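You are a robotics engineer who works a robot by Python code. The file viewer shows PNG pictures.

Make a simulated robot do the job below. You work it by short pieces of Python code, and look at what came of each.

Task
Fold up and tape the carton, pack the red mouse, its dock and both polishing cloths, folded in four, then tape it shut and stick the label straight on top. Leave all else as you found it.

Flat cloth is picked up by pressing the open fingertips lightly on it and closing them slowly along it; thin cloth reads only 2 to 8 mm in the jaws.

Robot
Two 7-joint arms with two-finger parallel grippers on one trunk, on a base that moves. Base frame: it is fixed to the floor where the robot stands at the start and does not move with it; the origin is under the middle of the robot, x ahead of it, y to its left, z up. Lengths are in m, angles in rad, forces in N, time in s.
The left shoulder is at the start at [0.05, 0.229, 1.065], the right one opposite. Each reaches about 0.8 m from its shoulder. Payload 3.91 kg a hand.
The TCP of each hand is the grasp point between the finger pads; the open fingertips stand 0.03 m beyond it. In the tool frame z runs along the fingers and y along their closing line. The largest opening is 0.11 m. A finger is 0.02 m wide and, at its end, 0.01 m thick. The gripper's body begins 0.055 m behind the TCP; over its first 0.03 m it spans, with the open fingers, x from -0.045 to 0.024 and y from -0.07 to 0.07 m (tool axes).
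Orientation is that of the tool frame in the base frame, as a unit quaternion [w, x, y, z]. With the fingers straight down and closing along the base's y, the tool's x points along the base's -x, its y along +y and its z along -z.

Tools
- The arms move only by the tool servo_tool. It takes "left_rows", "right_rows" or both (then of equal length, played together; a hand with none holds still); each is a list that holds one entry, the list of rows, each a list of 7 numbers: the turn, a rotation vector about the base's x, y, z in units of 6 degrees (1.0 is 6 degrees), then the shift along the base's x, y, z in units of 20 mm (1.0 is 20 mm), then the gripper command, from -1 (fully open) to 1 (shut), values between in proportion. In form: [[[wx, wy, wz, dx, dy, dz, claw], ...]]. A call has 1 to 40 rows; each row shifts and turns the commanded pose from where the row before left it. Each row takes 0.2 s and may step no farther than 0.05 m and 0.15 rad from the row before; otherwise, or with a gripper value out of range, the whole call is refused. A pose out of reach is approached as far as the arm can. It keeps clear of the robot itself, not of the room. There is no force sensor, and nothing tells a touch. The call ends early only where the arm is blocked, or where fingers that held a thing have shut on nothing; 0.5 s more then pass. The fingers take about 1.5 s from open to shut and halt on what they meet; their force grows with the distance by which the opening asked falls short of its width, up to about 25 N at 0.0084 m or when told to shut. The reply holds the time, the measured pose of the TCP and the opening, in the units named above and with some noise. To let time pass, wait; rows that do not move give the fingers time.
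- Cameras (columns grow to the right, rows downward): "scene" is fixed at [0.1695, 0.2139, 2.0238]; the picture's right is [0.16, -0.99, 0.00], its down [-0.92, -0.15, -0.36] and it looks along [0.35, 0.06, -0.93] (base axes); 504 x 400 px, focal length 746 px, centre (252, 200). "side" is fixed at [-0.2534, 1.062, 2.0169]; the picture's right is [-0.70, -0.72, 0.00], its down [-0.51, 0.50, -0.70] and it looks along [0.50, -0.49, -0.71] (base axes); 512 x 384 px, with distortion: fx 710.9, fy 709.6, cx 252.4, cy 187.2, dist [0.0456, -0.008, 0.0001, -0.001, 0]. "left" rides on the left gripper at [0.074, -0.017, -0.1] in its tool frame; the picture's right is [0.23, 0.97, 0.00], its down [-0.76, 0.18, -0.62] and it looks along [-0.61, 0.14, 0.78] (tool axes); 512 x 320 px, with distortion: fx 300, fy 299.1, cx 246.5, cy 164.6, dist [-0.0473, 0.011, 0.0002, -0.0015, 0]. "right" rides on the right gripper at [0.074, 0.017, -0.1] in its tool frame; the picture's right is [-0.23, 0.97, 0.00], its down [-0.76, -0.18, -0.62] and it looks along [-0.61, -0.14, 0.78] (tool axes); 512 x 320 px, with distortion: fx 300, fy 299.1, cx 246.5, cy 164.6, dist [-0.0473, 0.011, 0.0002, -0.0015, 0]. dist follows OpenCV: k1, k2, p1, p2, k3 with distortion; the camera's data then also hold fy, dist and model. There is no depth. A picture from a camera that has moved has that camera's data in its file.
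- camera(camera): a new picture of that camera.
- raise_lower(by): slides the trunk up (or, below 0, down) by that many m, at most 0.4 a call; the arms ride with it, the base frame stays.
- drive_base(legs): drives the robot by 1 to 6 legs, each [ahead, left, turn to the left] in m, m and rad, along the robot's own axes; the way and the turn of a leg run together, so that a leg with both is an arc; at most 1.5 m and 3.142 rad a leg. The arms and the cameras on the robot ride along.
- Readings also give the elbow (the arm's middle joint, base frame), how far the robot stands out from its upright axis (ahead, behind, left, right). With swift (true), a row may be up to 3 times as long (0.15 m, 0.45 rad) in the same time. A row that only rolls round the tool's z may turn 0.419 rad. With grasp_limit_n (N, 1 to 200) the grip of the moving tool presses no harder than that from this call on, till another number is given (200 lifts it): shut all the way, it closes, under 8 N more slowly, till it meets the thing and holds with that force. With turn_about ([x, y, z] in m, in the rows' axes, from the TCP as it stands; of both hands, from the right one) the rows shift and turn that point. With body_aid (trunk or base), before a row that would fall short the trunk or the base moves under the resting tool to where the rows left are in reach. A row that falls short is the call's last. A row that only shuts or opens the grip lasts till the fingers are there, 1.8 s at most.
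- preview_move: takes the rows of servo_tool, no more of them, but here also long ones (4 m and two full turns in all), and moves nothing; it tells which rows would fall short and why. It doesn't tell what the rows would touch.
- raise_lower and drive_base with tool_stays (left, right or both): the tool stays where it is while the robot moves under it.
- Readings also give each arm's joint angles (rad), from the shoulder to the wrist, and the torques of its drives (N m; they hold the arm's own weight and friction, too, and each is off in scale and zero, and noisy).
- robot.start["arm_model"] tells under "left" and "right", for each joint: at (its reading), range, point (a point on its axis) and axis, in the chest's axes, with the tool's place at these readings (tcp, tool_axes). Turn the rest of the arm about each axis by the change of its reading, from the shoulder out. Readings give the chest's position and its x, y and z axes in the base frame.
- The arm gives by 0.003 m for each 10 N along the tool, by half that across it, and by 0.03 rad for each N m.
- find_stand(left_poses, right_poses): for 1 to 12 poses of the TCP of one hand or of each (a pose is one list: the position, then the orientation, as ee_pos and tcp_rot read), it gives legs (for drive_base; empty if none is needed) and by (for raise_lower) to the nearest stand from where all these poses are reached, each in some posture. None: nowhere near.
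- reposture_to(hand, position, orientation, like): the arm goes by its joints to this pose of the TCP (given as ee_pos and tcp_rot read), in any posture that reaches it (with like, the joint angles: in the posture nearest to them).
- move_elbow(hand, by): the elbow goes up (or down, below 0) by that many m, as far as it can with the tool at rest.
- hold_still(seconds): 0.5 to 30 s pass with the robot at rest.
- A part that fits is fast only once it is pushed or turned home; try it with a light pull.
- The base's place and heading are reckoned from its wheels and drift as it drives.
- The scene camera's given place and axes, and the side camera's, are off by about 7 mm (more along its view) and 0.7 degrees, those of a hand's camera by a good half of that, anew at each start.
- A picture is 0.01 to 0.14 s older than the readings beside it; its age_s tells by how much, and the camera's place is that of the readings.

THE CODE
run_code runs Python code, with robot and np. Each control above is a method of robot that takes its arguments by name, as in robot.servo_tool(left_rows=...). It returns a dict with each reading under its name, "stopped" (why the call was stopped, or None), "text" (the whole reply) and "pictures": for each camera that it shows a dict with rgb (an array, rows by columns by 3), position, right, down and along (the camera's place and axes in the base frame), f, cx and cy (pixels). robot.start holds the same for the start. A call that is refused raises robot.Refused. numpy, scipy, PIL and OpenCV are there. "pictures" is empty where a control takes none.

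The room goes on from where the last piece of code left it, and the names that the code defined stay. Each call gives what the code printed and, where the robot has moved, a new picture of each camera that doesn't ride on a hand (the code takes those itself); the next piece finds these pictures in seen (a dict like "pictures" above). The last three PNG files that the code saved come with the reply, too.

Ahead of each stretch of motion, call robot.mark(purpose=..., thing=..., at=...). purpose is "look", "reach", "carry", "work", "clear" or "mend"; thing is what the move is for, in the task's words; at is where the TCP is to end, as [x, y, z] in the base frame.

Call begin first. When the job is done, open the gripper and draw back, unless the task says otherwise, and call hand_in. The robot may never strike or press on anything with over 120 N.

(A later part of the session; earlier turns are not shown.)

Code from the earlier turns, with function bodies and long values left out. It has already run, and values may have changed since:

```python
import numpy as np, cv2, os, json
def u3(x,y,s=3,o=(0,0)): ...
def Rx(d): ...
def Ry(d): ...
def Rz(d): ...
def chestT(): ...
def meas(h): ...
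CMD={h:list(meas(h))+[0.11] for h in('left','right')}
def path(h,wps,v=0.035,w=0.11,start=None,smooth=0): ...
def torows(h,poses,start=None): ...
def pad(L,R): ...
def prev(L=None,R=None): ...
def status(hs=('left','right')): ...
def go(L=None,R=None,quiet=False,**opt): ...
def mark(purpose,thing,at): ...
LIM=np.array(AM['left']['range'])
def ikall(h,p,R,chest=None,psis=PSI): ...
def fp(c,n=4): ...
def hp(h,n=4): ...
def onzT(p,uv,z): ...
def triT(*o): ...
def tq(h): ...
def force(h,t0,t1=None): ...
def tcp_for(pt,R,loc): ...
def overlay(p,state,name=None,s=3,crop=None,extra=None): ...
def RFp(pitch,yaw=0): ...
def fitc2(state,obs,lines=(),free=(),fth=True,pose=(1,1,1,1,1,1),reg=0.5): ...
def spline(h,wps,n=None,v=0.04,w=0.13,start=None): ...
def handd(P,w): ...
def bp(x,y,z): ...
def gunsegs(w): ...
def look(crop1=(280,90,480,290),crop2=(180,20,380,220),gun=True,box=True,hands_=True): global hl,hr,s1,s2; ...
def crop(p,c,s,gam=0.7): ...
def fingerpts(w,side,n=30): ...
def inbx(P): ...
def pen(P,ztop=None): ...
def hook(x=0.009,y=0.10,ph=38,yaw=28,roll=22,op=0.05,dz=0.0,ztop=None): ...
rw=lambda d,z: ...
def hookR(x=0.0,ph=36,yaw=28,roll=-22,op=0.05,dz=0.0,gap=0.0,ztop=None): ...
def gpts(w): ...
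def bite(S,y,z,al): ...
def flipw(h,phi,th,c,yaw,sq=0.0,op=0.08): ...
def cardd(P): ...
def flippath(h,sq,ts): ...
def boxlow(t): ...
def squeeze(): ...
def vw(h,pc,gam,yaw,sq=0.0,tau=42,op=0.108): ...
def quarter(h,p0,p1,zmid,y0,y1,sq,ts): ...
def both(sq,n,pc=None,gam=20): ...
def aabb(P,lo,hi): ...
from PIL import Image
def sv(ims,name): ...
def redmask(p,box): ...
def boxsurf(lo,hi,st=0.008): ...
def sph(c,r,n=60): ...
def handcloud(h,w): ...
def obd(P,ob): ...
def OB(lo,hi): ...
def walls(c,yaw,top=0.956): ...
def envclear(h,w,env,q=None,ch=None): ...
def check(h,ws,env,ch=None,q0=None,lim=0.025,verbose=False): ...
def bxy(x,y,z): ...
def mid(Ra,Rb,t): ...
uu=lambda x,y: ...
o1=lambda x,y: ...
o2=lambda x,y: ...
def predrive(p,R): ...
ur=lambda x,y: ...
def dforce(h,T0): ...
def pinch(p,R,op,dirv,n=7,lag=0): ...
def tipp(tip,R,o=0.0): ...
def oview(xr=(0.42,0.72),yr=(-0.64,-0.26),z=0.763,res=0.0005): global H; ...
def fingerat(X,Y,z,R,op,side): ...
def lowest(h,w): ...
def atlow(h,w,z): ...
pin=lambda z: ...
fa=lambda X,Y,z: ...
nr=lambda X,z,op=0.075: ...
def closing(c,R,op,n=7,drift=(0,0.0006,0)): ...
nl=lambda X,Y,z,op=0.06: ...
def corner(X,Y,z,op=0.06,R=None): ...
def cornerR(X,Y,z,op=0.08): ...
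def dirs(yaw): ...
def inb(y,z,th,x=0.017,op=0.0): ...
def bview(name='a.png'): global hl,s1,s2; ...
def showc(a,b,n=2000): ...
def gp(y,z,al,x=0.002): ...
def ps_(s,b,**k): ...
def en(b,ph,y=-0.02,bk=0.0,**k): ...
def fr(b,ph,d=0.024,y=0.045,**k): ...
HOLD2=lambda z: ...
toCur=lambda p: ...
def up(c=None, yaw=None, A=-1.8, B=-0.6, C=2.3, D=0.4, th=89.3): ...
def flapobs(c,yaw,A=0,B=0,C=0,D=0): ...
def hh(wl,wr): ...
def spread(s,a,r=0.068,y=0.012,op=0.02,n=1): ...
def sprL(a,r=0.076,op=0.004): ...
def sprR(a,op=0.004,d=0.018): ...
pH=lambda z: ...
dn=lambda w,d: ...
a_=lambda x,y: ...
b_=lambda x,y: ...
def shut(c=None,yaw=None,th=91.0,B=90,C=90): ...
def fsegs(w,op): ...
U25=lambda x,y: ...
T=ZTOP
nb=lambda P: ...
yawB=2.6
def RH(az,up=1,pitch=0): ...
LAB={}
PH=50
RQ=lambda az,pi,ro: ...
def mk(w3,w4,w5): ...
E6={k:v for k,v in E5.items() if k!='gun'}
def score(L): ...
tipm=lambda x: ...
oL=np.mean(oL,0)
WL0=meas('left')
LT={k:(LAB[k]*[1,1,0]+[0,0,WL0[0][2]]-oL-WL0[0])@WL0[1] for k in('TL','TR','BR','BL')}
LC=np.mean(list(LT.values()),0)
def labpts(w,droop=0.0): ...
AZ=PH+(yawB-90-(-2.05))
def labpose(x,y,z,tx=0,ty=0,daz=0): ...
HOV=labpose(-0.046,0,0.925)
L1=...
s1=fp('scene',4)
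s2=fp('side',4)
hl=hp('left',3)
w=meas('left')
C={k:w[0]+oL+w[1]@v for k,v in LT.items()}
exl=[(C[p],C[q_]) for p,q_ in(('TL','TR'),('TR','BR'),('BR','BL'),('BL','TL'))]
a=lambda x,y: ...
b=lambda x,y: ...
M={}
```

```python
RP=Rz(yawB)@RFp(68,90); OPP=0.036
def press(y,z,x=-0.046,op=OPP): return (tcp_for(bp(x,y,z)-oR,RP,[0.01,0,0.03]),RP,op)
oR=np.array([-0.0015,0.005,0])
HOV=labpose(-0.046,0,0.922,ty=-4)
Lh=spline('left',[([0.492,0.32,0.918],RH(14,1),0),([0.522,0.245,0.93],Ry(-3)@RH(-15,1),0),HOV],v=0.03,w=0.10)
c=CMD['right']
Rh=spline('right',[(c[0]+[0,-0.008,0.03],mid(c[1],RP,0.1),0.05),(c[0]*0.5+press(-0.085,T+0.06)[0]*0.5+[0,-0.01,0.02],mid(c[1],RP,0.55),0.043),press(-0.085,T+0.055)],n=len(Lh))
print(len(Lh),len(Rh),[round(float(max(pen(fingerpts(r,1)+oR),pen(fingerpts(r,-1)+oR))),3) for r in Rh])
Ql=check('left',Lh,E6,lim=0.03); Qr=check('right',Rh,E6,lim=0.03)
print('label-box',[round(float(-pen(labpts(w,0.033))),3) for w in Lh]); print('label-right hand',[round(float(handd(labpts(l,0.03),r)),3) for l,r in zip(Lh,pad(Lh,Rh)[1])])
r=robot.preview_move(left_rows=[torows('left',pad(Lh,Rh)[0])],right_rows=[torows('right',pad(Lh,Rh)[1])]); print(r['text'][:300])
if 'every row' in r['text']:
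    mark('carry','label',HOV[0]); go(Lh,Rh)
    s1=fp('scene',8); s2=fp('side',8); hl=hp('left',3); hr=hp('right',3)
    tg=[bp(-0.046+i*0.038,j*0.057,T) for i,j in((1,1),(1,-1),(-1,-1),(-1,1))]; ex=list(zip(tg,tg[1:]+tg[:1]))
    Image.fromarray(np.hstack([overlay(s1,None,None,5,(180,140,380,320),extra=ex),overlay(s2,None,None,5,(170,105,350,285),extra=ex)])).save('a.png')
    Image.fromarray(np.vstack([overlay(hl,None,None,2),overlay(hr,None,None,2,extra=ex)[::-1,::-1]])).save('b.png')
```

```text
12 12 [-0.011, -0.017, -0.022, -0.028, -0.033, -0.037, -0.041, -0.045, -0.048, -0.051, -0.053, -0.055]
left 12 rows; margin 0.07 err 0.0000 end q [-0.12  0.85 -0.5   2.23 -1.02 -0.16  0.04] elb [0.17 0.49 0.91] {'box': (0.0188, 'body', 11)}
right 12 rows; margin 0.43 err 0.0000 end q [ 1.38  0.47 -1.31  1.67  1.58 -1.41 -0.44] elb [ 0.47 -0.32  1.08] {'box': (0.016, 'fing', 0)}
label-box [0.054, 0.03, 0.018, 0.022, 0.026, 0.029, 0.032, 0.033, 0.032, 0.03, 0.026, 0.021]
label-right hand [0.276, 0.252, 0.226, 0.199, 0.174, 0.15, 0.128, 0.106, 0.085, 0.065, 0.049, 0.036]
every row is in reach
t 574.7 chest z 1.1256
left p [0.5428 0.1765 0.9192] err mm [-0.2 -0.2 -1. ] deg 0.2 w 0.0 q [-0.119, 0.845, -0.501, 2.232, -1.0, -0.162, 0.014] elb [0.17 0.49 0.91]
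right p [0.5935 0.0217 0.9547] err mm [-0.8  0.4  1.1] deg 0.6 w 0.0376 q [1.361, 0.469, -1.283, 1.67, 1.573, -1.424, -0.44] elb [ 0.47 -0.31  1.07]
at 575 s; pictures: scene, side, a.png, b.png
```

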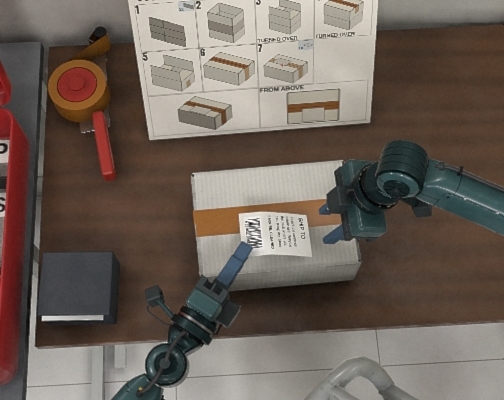

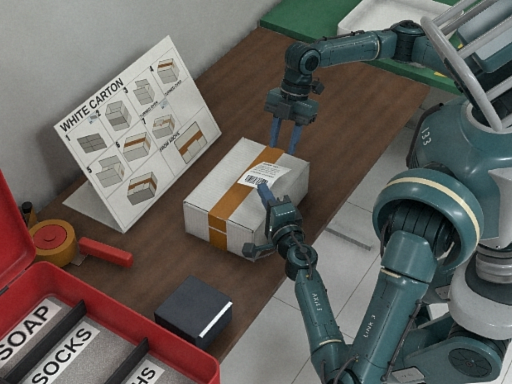

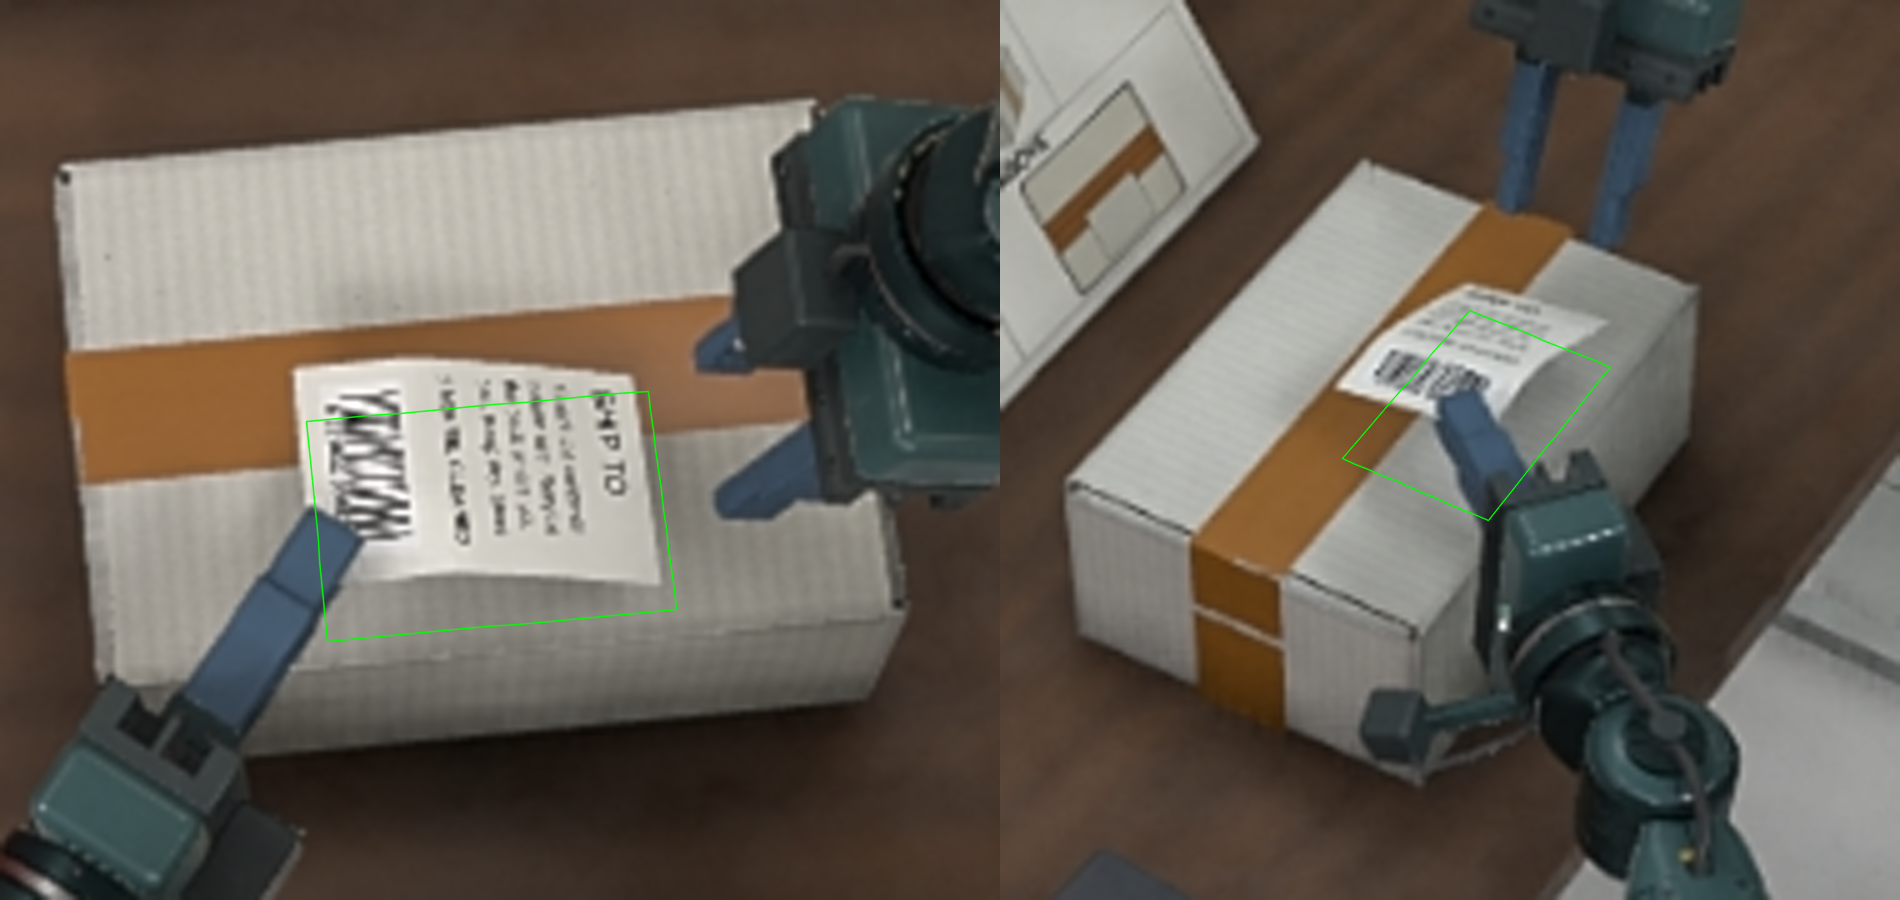

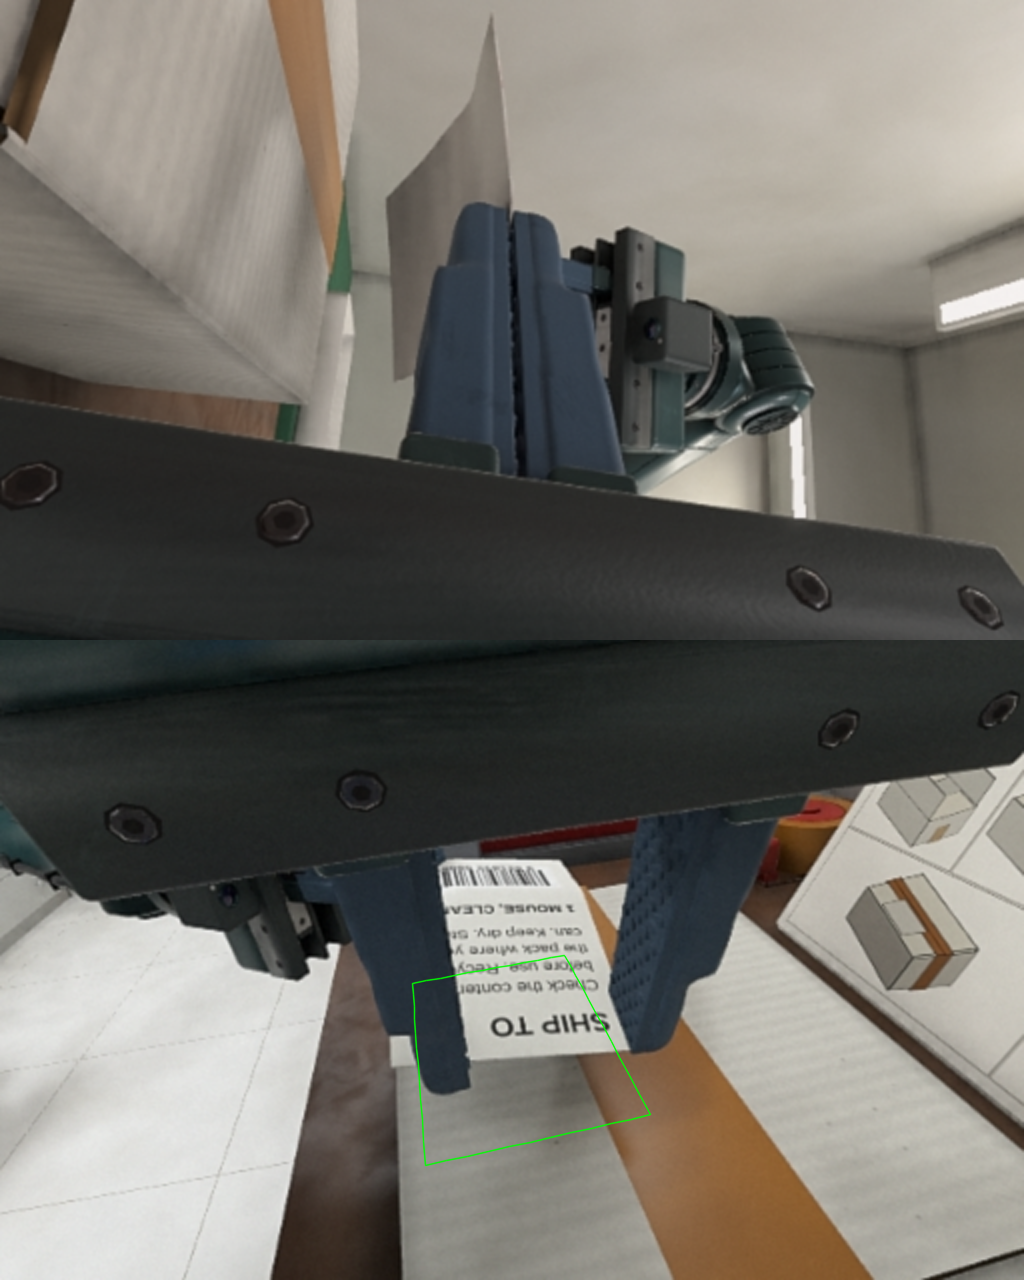

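```python
a=lambda x,y:u3(x,y,5,(180,140)); b=lambda x,y:u3(x-1000,y,5,(170,105))
obs=[(s1,'B+Dh',a(814,99)),(s1,'B+Ah',a(63,163)),(s1,'C+Dh',a(902,611)),(s1,'C-Dh',a(866,697)),(s2,'B+Ah',b(1068,477)),(s2,'B+Dh',b(1366,160)),(s2,'C+Dh',b(1697,286)),(s2,'C+Ah',b(1422,637)),(s2,'B-Ah',b(1080,634)),(s2,'C-Dh',b(1690,437)),(s2,'C-Ah',b(1420,785))]
stt=fitc2(shut(),obs,[],pose=(1,1,1,0,0,1))
for nm,uvs in(('tape near edge',((84,483),(290,468),(800,422))),('tape far edge',((68,353),(400,325),(725,296))),('near edge',((250,668),(600,635),(890,612))),('far edge',((70,163),(450,129),(810,99)))):
    P=np.array([inbx(onzT(s1,a(*uv),T)) for uv in uvs]); print(nm,np.round(P[:,:2],4).tolist(),'az %.1f'%np.degrees(np.arctan2(P[-1,0]-P[0,0],P[0,1]-P[-1,1])))
w=meas('left'); C={k:w[0]+w[1]@v for k,v in LT.items()}
for k,ua,ub in(('TL',(634,375),(1472,283)),('TR',(661,585),(1610,322)),('BL',(293,367),(1336,387))):
    p,e=triT((s1,a(*ua)),(s2,b(*ub))); M[k]=p; print(k,np.round(inbx(p),4),np.round(e[0],4),'flat told',np.round(inbx(C[k]),4))
for x,ua,ub in((0.01,(315,506),(1440,400)),(-0.01,(362,538),(1479,388))):
    p,e=triT((s1,a(*ua)),(s2,b(*ub))); print('left tip',np.round(inbx(p),4),np.round(e[0],4),'off',np.round(p-(w[0]+w[1]@[x,0.008,0.03]),4))
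w=meas('right')
for sg,ua,ub in((-1,(700,360),(1512,207)),(1,(719,503),(1604,243))):
    p,e=triT((s1,a(*ua)),(s2,b(*ub))); print('right tip',np.round(inbx(p),4),np.round(e[0],4),'off',np.round(p-(w[0]+w[1]@[0,sg*0.0235,0.03]),4))
```

```text
c [0.6357 0.1146 0.8116] rot [0.  0.  2.1] th 92.1 {'A+': 90.0, 'B+': 90.0, 'C+': 90.0, 'D+': 90.0, 'A-': 90.0, 'B-': 90.0, 'C-': 90.0, 'D-': 90.0} res [1.9 1.4 0.2 0.9 0.5 0.6 0.6 2.5 0.9 1.1 1.4] lines []
tape near edge [[-0.023, 0.1318], [-0.0242, 0.0638], [-0.024, -0.106]] az -0.3
tape far edge [[0.0232, 0.1341], [0.0227, 0.0227], [0.0229, -0.087]] az -0.1
near edge [[-0.0909, 0.0826], [-0.0906, -0.0314], [-0.0918, -0.1261]] az -0.2
far edge [[0.0922, 0.1289], [0.0926, -0.0013], [0.0922, -0.1254]] az -0.0
TL [-0.0125 -0.0506  0.8919] 0.0011 flat told [-0.0079 -0.0576  0.9248]
TR [-0.0868 -0.0492  0.9033] 0.0003 flat told [-0.0847 -0.0574  0.9195]
BL [-0.0074  0.0602  0.9148] 0.0007 flat told [-0.0078  0.0576  0.9249]
left tip [-0.0596  0.0577  0.9307] 0.0005 off [0.0002 0.0028 0.0015]
left tip [-0.0717  0.0442  0.9326] 0.0002 off [0.0002 0.0051 0.0042]
right tip [-0.0237 -0.0675  0.9314] 0.0011 off [-0.0021  0.0125  0.0045]
right tip [-0.0716 -0.0674  0.9313] 0.0014 off [-0.003   0.0125  0.0042]
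at 575 s; pictures: none, as the robot has not moved
```

```python
oR=np.array([-0.003,0.005,0.0005])
DOWN=labpose(-0.046,-0.002,0.888,ty=-4,daz=1.3)
Ld=path('left',[DOWN+(5,)],smooth=1); Rd=path('right',[press(-0.078,T+0.035)+(5,)],smooth=1)
check('left',Ld,E6,lim=0.03)
mark('carry','label',DOWN[0]); go(Ld,Rd)
s1=fp('scene',8); s2=fp('side',8); hl=hp('left',3); hr=hp('right',3)
Image.fromarray(np.hstack([overlay(s1,None,None,8,(220,190,340,300),extra=ex),overlay(s2,None,None,8,(215,135,325,245),extra=ex)])).save('a.png')
Image.fromarray(np.vstack([overlay(hl,None,None,2),overlay(hr,None,None,2)[::-1,::-1]])).save('b.png')
```

```text
left 5 rows; margin 0.30 err 0.0000 end q [-0.24  0.65 -0.38  2.15 -1.13 -0.01 -0.01] elb [0.13 0.44 0.88] {'box': (0.0055, 'fing', 4)}
t 576.7 chest z 1.1256
left p [0.5419 0.1727 0.8854] err mm [ 0.2 -1.  -0.8] deg 0.4 w 0.0 q [-0.23, 0.658, -0.396, 2.149, -1.119, -0.017, -0.019] elb [0.13 0.45 0.88]
right p [0.595  0.029  0.9343] err mm [-0.5  0.8  1.2] deg 0.7 w 0.0376 q [1.328, 0.452, -1.302, 1.655, 1.536, -1.391, -0.443] elb [ 0.47 -0.31  1.06]
at 577 s; pictures: scene, side, a.png, b.png
```

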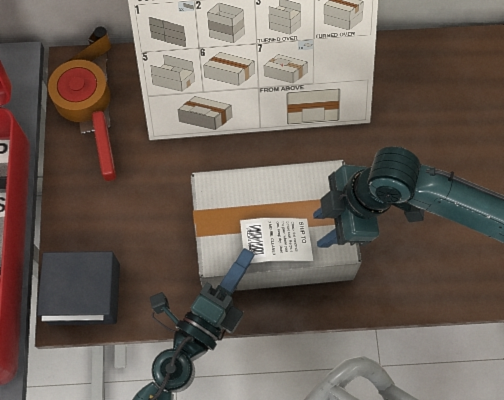

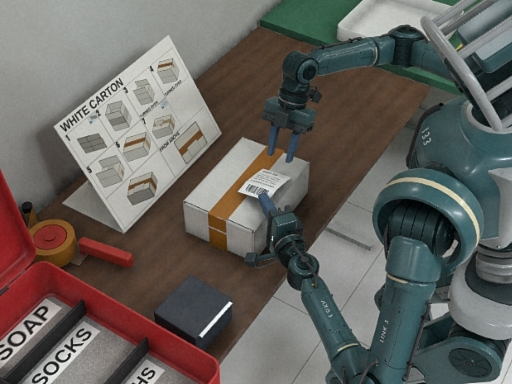

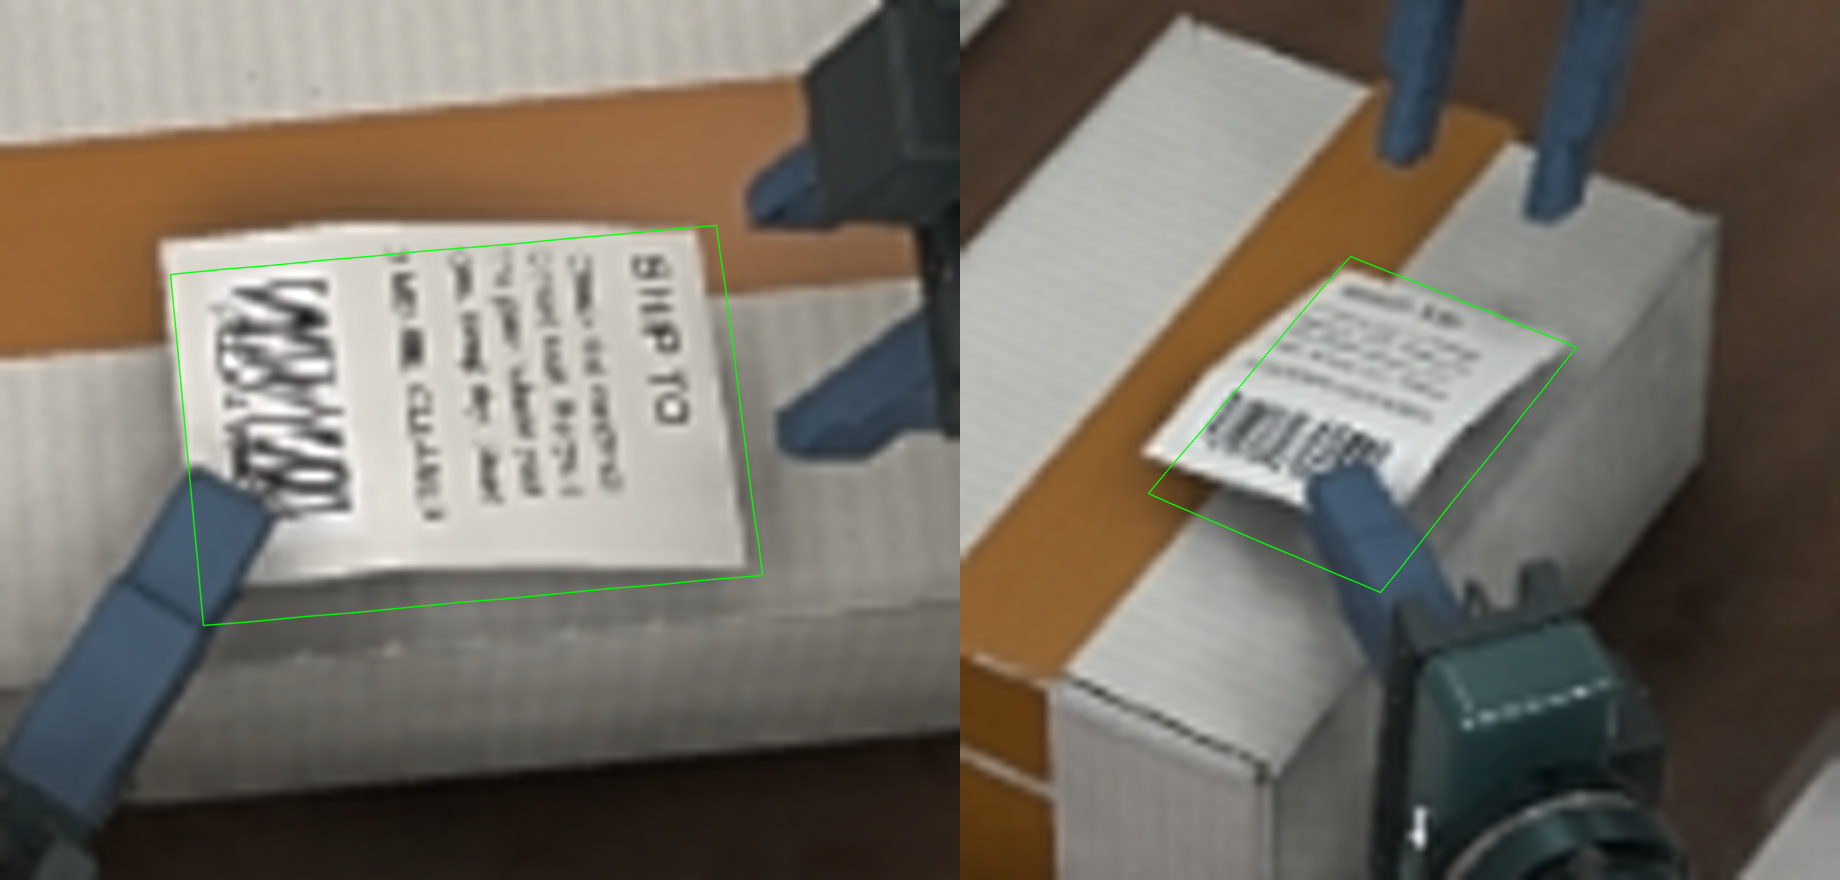

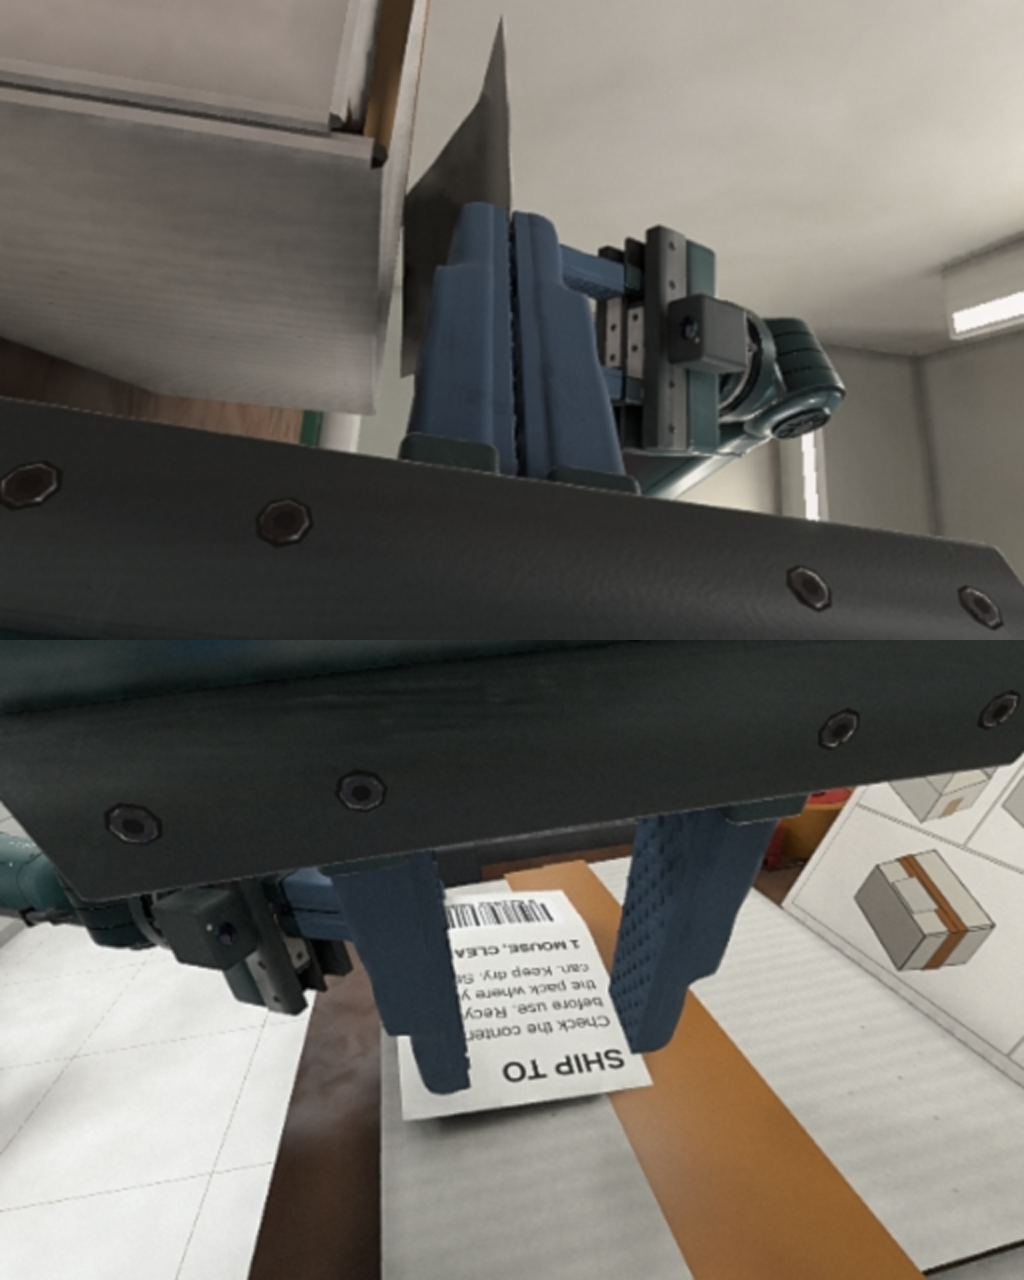

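```python
tr0=tq('right')
Rd=spline('right',[press(-0.052,T+0.022),press(-0.046,T+0.008)],v=0.016); Rd+=path('right',[press(-0.046,T-0.0035)+(3,)],start=Rd[-1])
mark('work','label',Rd[-1][0]); go(None,Rd); status(['left']); print('F',np.round(force('right',tr0),1))
s1=fp('scene',8); s2=fp('side',8); hl=hp('left',3); hr=hp('right',3)
Image.fromarray(np.hstack([overlay(s1,None,None,8,(220,190,340,300),extra=ex),overlay(s2,None,None,8,(215,135,325,245),extra=ex)])).save('a.png')
Image.fromarray(np.vstack([overlay(hl,None,None,2),overlay(hr,None,None,2)[::-1,::-1]])).save('b.png')
```

```text
t 578.4 chest z 1.1259
right p [0.5936 0.061  0.9   ] err mm [-0.5  0.9  5.4] deg 0.8 w 0.0376 q [1.288, 0.367, -1.36, 1.592, 1.471, -1.318, -0.428] elb [ 0.47 -0.28  1.05]
left p [0.5417 0.1723 0.885 ] err mm [ 0.  -1.4 -1.2] deg 0.6 w 0.0 q [-0.227, 0.66, -0.4, 2.145, -1.119, -0.017, -0.019] elb [0.14 0.45 0.88]
F [-0.3  0.   8.2]
at 578 s; pictures: scene, side, a.png, b.png
```

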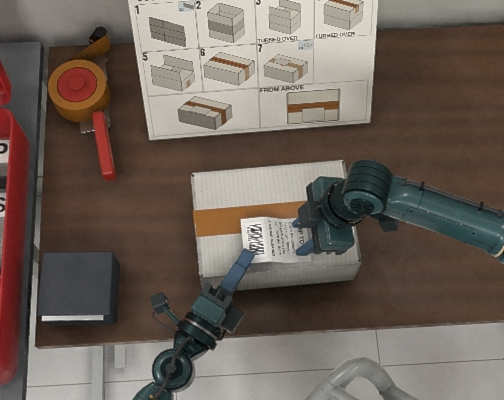

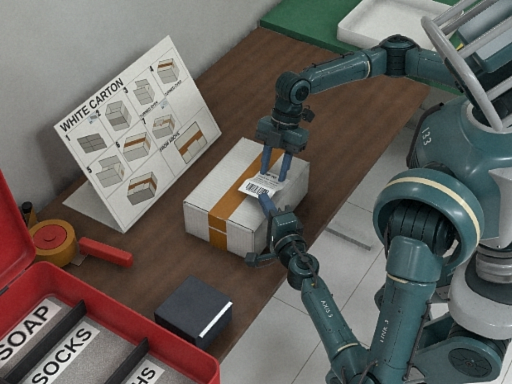

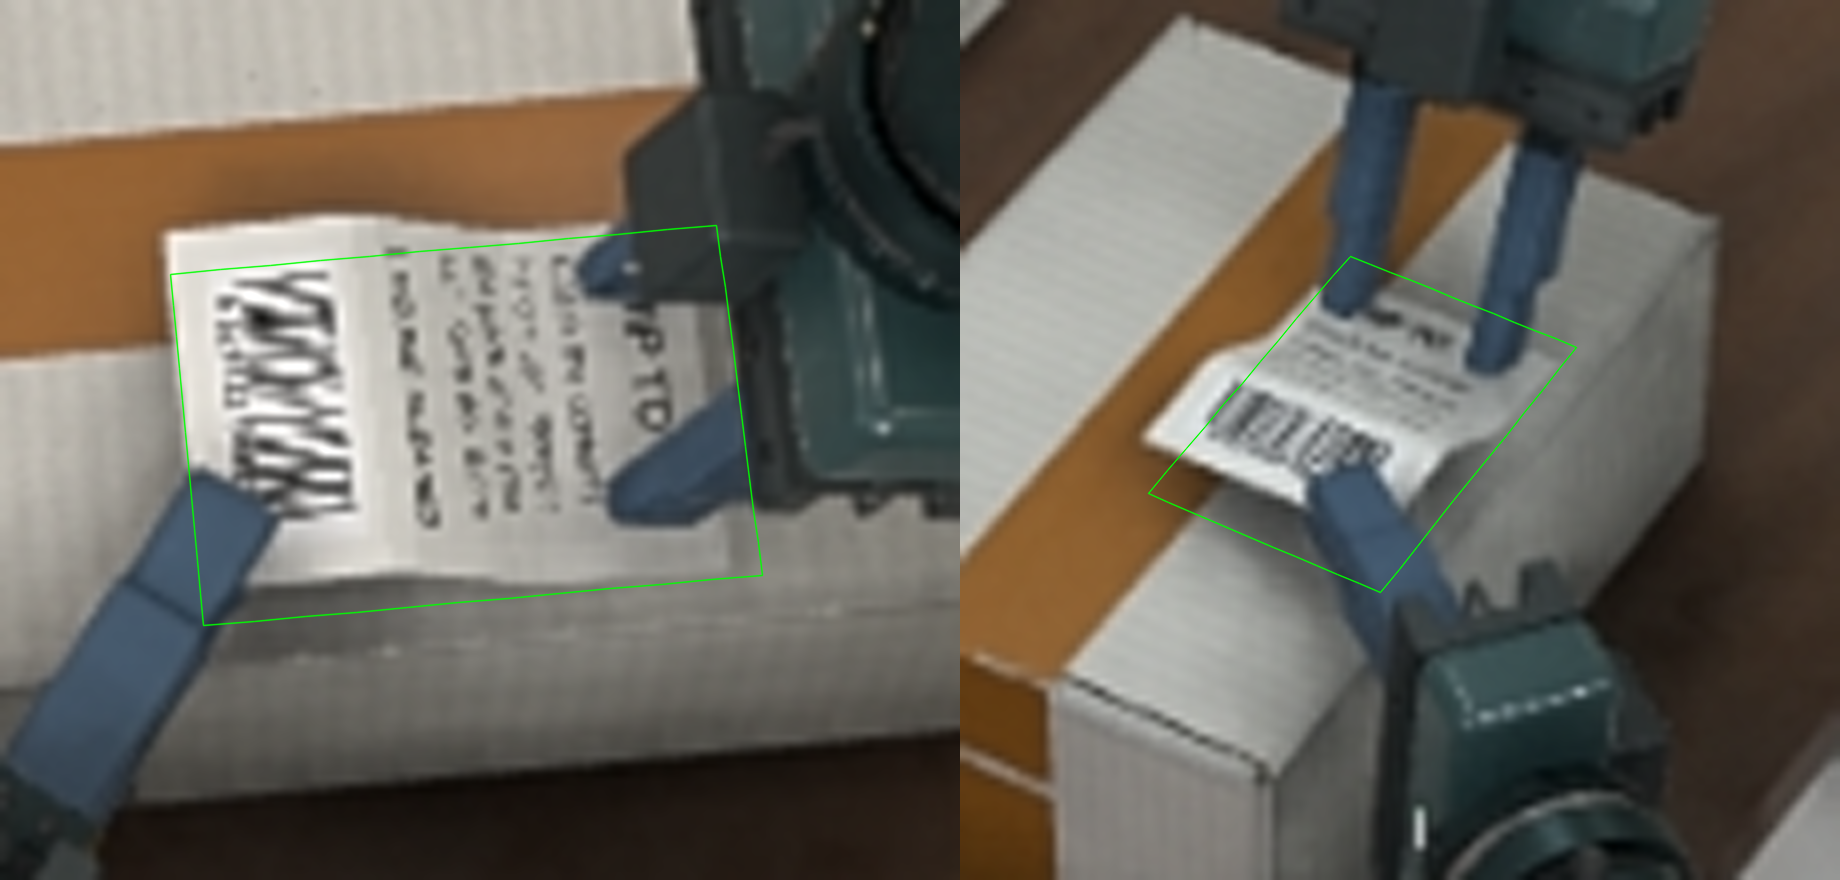

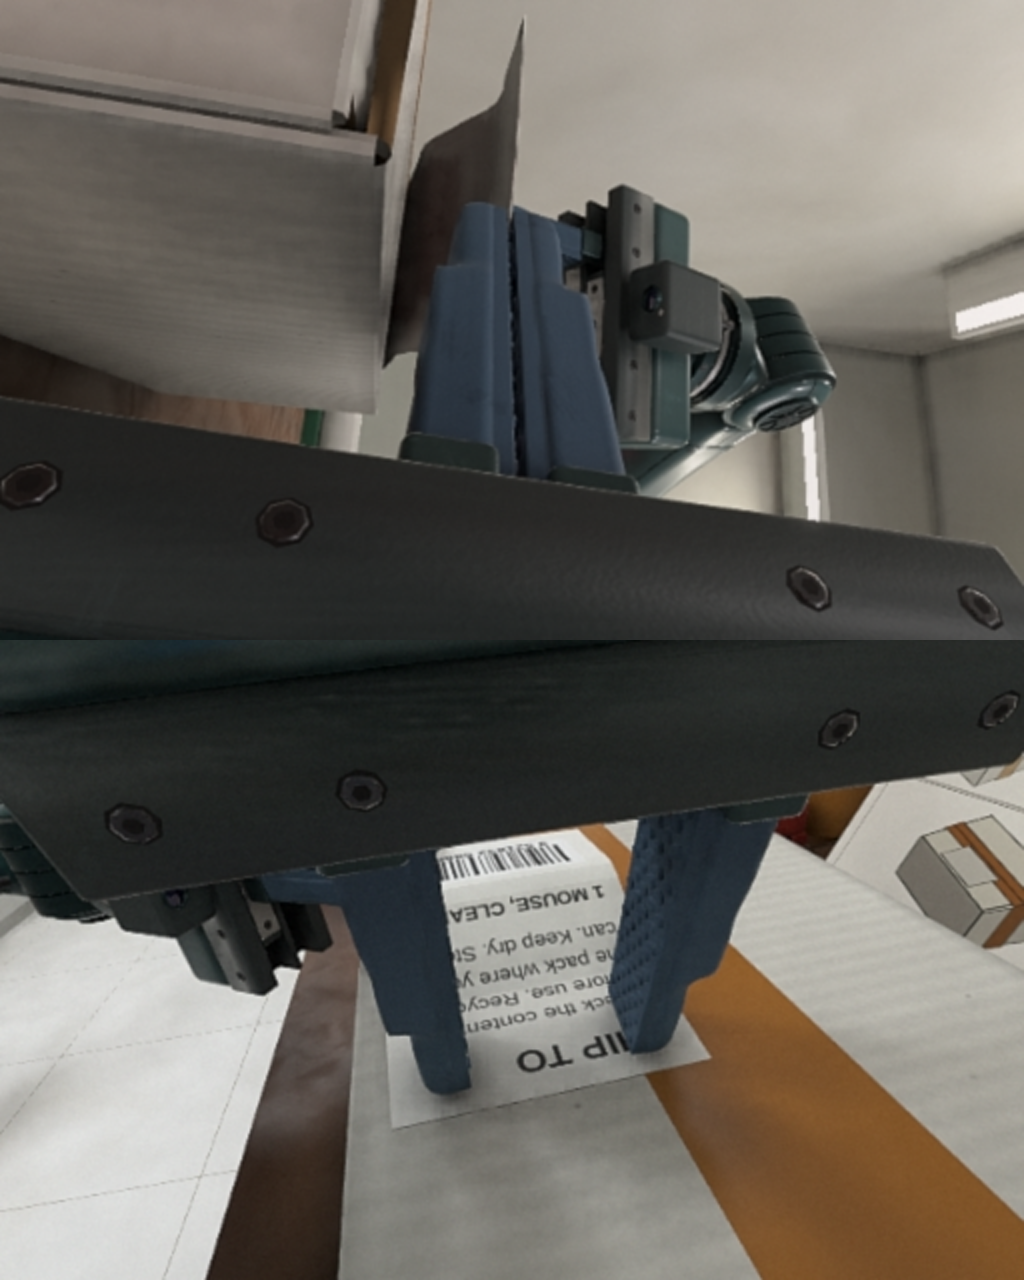

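```python
c=CMD['left']; dz_=c[1][:,2]
best_=None
for end,Re in(([0.47,0.27,0.895],RH(-22,1)),([0.48,0.28,0.89],RH(-15,1,5)),([0.485,0.26,0.895],RH(-30,1))):
    Lw=[(c[0]+[0,0,0.002],c[1],0.014),(c[0]+[0,0,0.006],c[1],0.014)]
    Lw+=spline('left',[(c[0]+[-0.025,0.022,0.007],c[1],0.016),(c[0]+[-0.045,0.045,0.008],mid(c[1],Re,0.3),0.022),(end,Re,0.04)],start=Lw[-1],v=0.018)
    Q=check('left',Lw,E6,lim=0.03); m_=min(np.minimum(q-LIM[:,0],LIM[:,1]-q).min() for q in Q)
    if best_ is None or m_>best_[0]: best_=(m_,Lw)
Lw=best_[1]; print([round(float(pen(fingerpts(w,-1))),4) for w in Lw])
r=robot.preview_move(left_rows=[torows('left',Lw)]); print(r['text'][:300])
if 'every row' in r['text']:
    mark('clear','label',Lw[-1][0]); go(Lw,None); status(['right'])
    s1=fp('scene',8); s2=fp('side',8); hl=hp('left',3); hr=hp('right',3)
    Image.fromarray(np.hstack([overlay(s1,None,None,8,(220,190,340,300),extra=ex),overlay(s2,None,None,8,(215,135,325,245),extra=ex)])).save('a.png')
    Image.fromarray(np.vstack([overlay(hl,None,None,2),overlay(hr,None,None,2)[::-1,::-1]])).save('b.png')
```

```text
left 9 rows; margin 0.16 err 0.0000 end q [-0.76  0.5   0.11  2.35 -1.08  0.12 -0.06] elb [0.   0.41 0.92] {'box': (0.0007, 'fing', 0)}
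left 10 rows; margin 0.12 err 0.0000 end q [-0.74  0.78 -0.05  2.4  -1.03 -0.3   0.  ] elb [0.04 0.48 0.95] {'box': (0.0007, 'fing', 0)}
left 8 rows; margin 0.22 err 0.0000 end q [-0.67  0.6   0.09  2.29 -1.03  0.21 -0.02] elb [0.03 0.44 0.91] {'box': (0.0007, 'fing', 0)}
[-0.0039, -0.0075, -0.0083, -0.009, -0.0085, -0.0121, -0.0174, -0.0199]
every row is in reach
t 581.0 chest z 1.1261
left p [0.4851 0.2596 0.8947] err mm [ 0.1 -0.4 -0.3] deg 0.3 w 0.0403 q [-0.661, 0.579, 0.094, 2.293, -1.11, 0.232, 0.044] elb [0.03 0.43 0.91]
right p [0.5933 0.0609 0.899 ] err mm [-0.7  0.7  4.4] deg 0.8 w 0.0376 q [1.286, 0.367, -1.361, 1.593, 1.471, -1.316, -0.428] elb [ 0.47 -0.28  1.05]
at 581 s; pictures: scene, side, a.png, b.png
```

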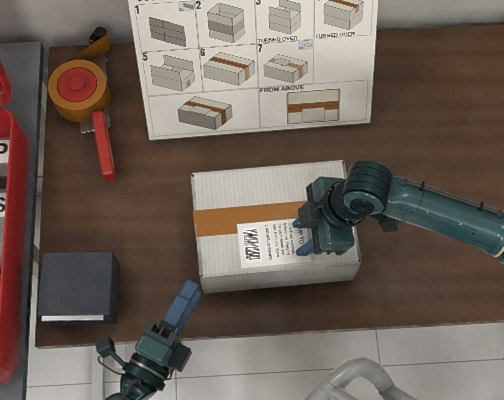

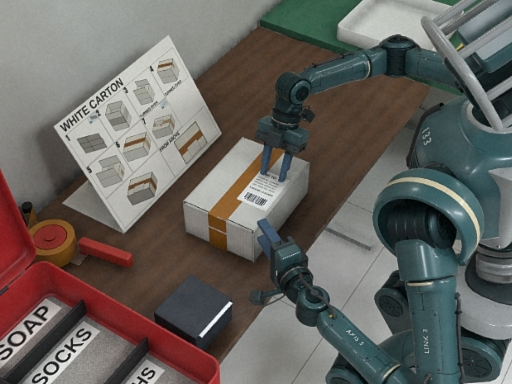

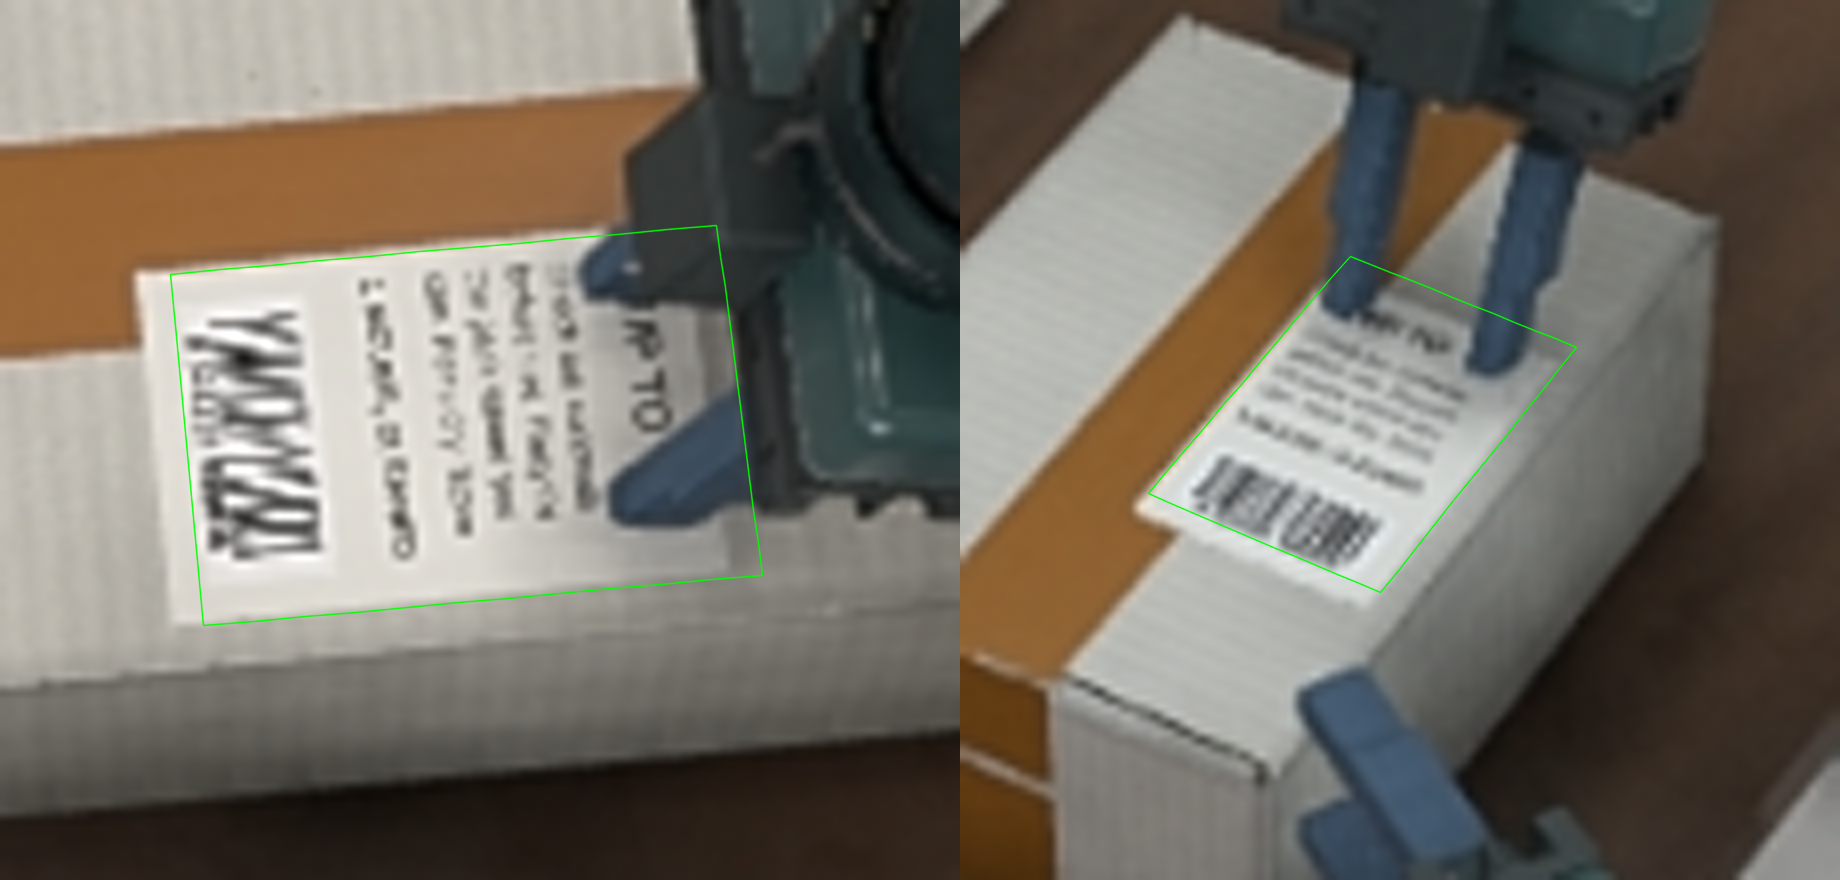

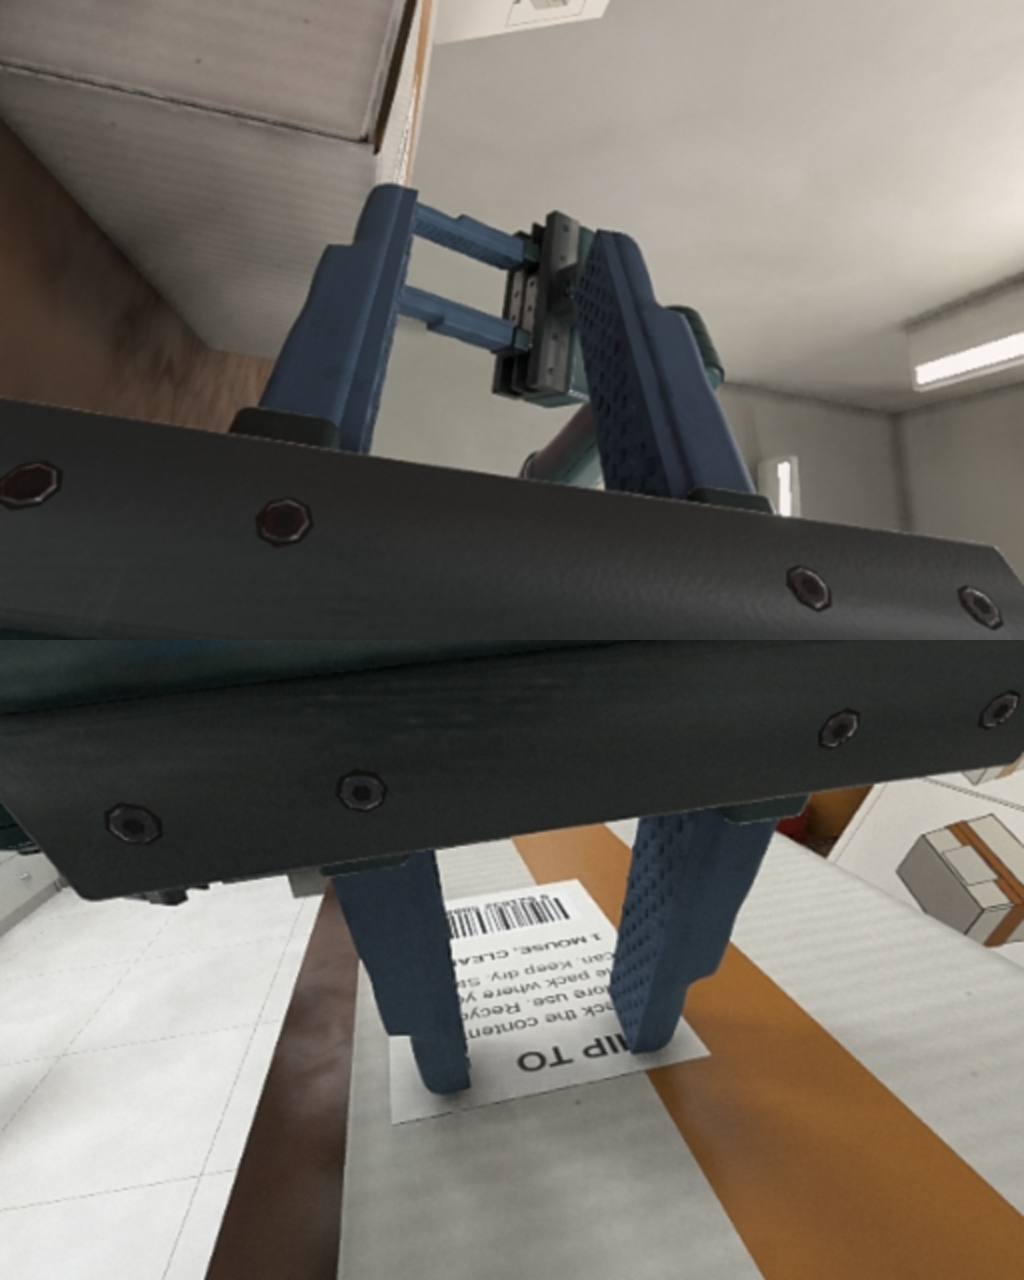

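```python
mark('work','label',press(0.056,T-0.0035,x=-0.045)[0])
go(None,path('right',[press(-0.02,T-0.0035,x=-0.045)+(3,)])); print('F',np.round(force('right',tr0),1))
s1=fp('scene',6); s2=fp('side',6); hr=hp('right',3)
Image.fromarray(np.hstack([overlay(s1,None,None,5,(185,150,375,305),extra=ex),overlay(s2,None,None,5,(175,120,330,275),extra=ex)])).save('a.png')
Image.fromarray(overlay(hr,None,None,2)[::-1,::-1]).save('b.png')
```

```text
t 582.1 chest z 1.1261
right p [0.594  0.0851 0.8993] err mm [ 0.1 -1.1  4.7] deg 0.5 w 0.0378 q [1.293, 0.291, -1.368, 1.539, 1.45, -1.318, -0.4] elb [ 0.48 -0.26  1.05]
F [ 0.6 -4.8  6.8]
at 582 s; pictures: scene, side, a.png, b.png
```

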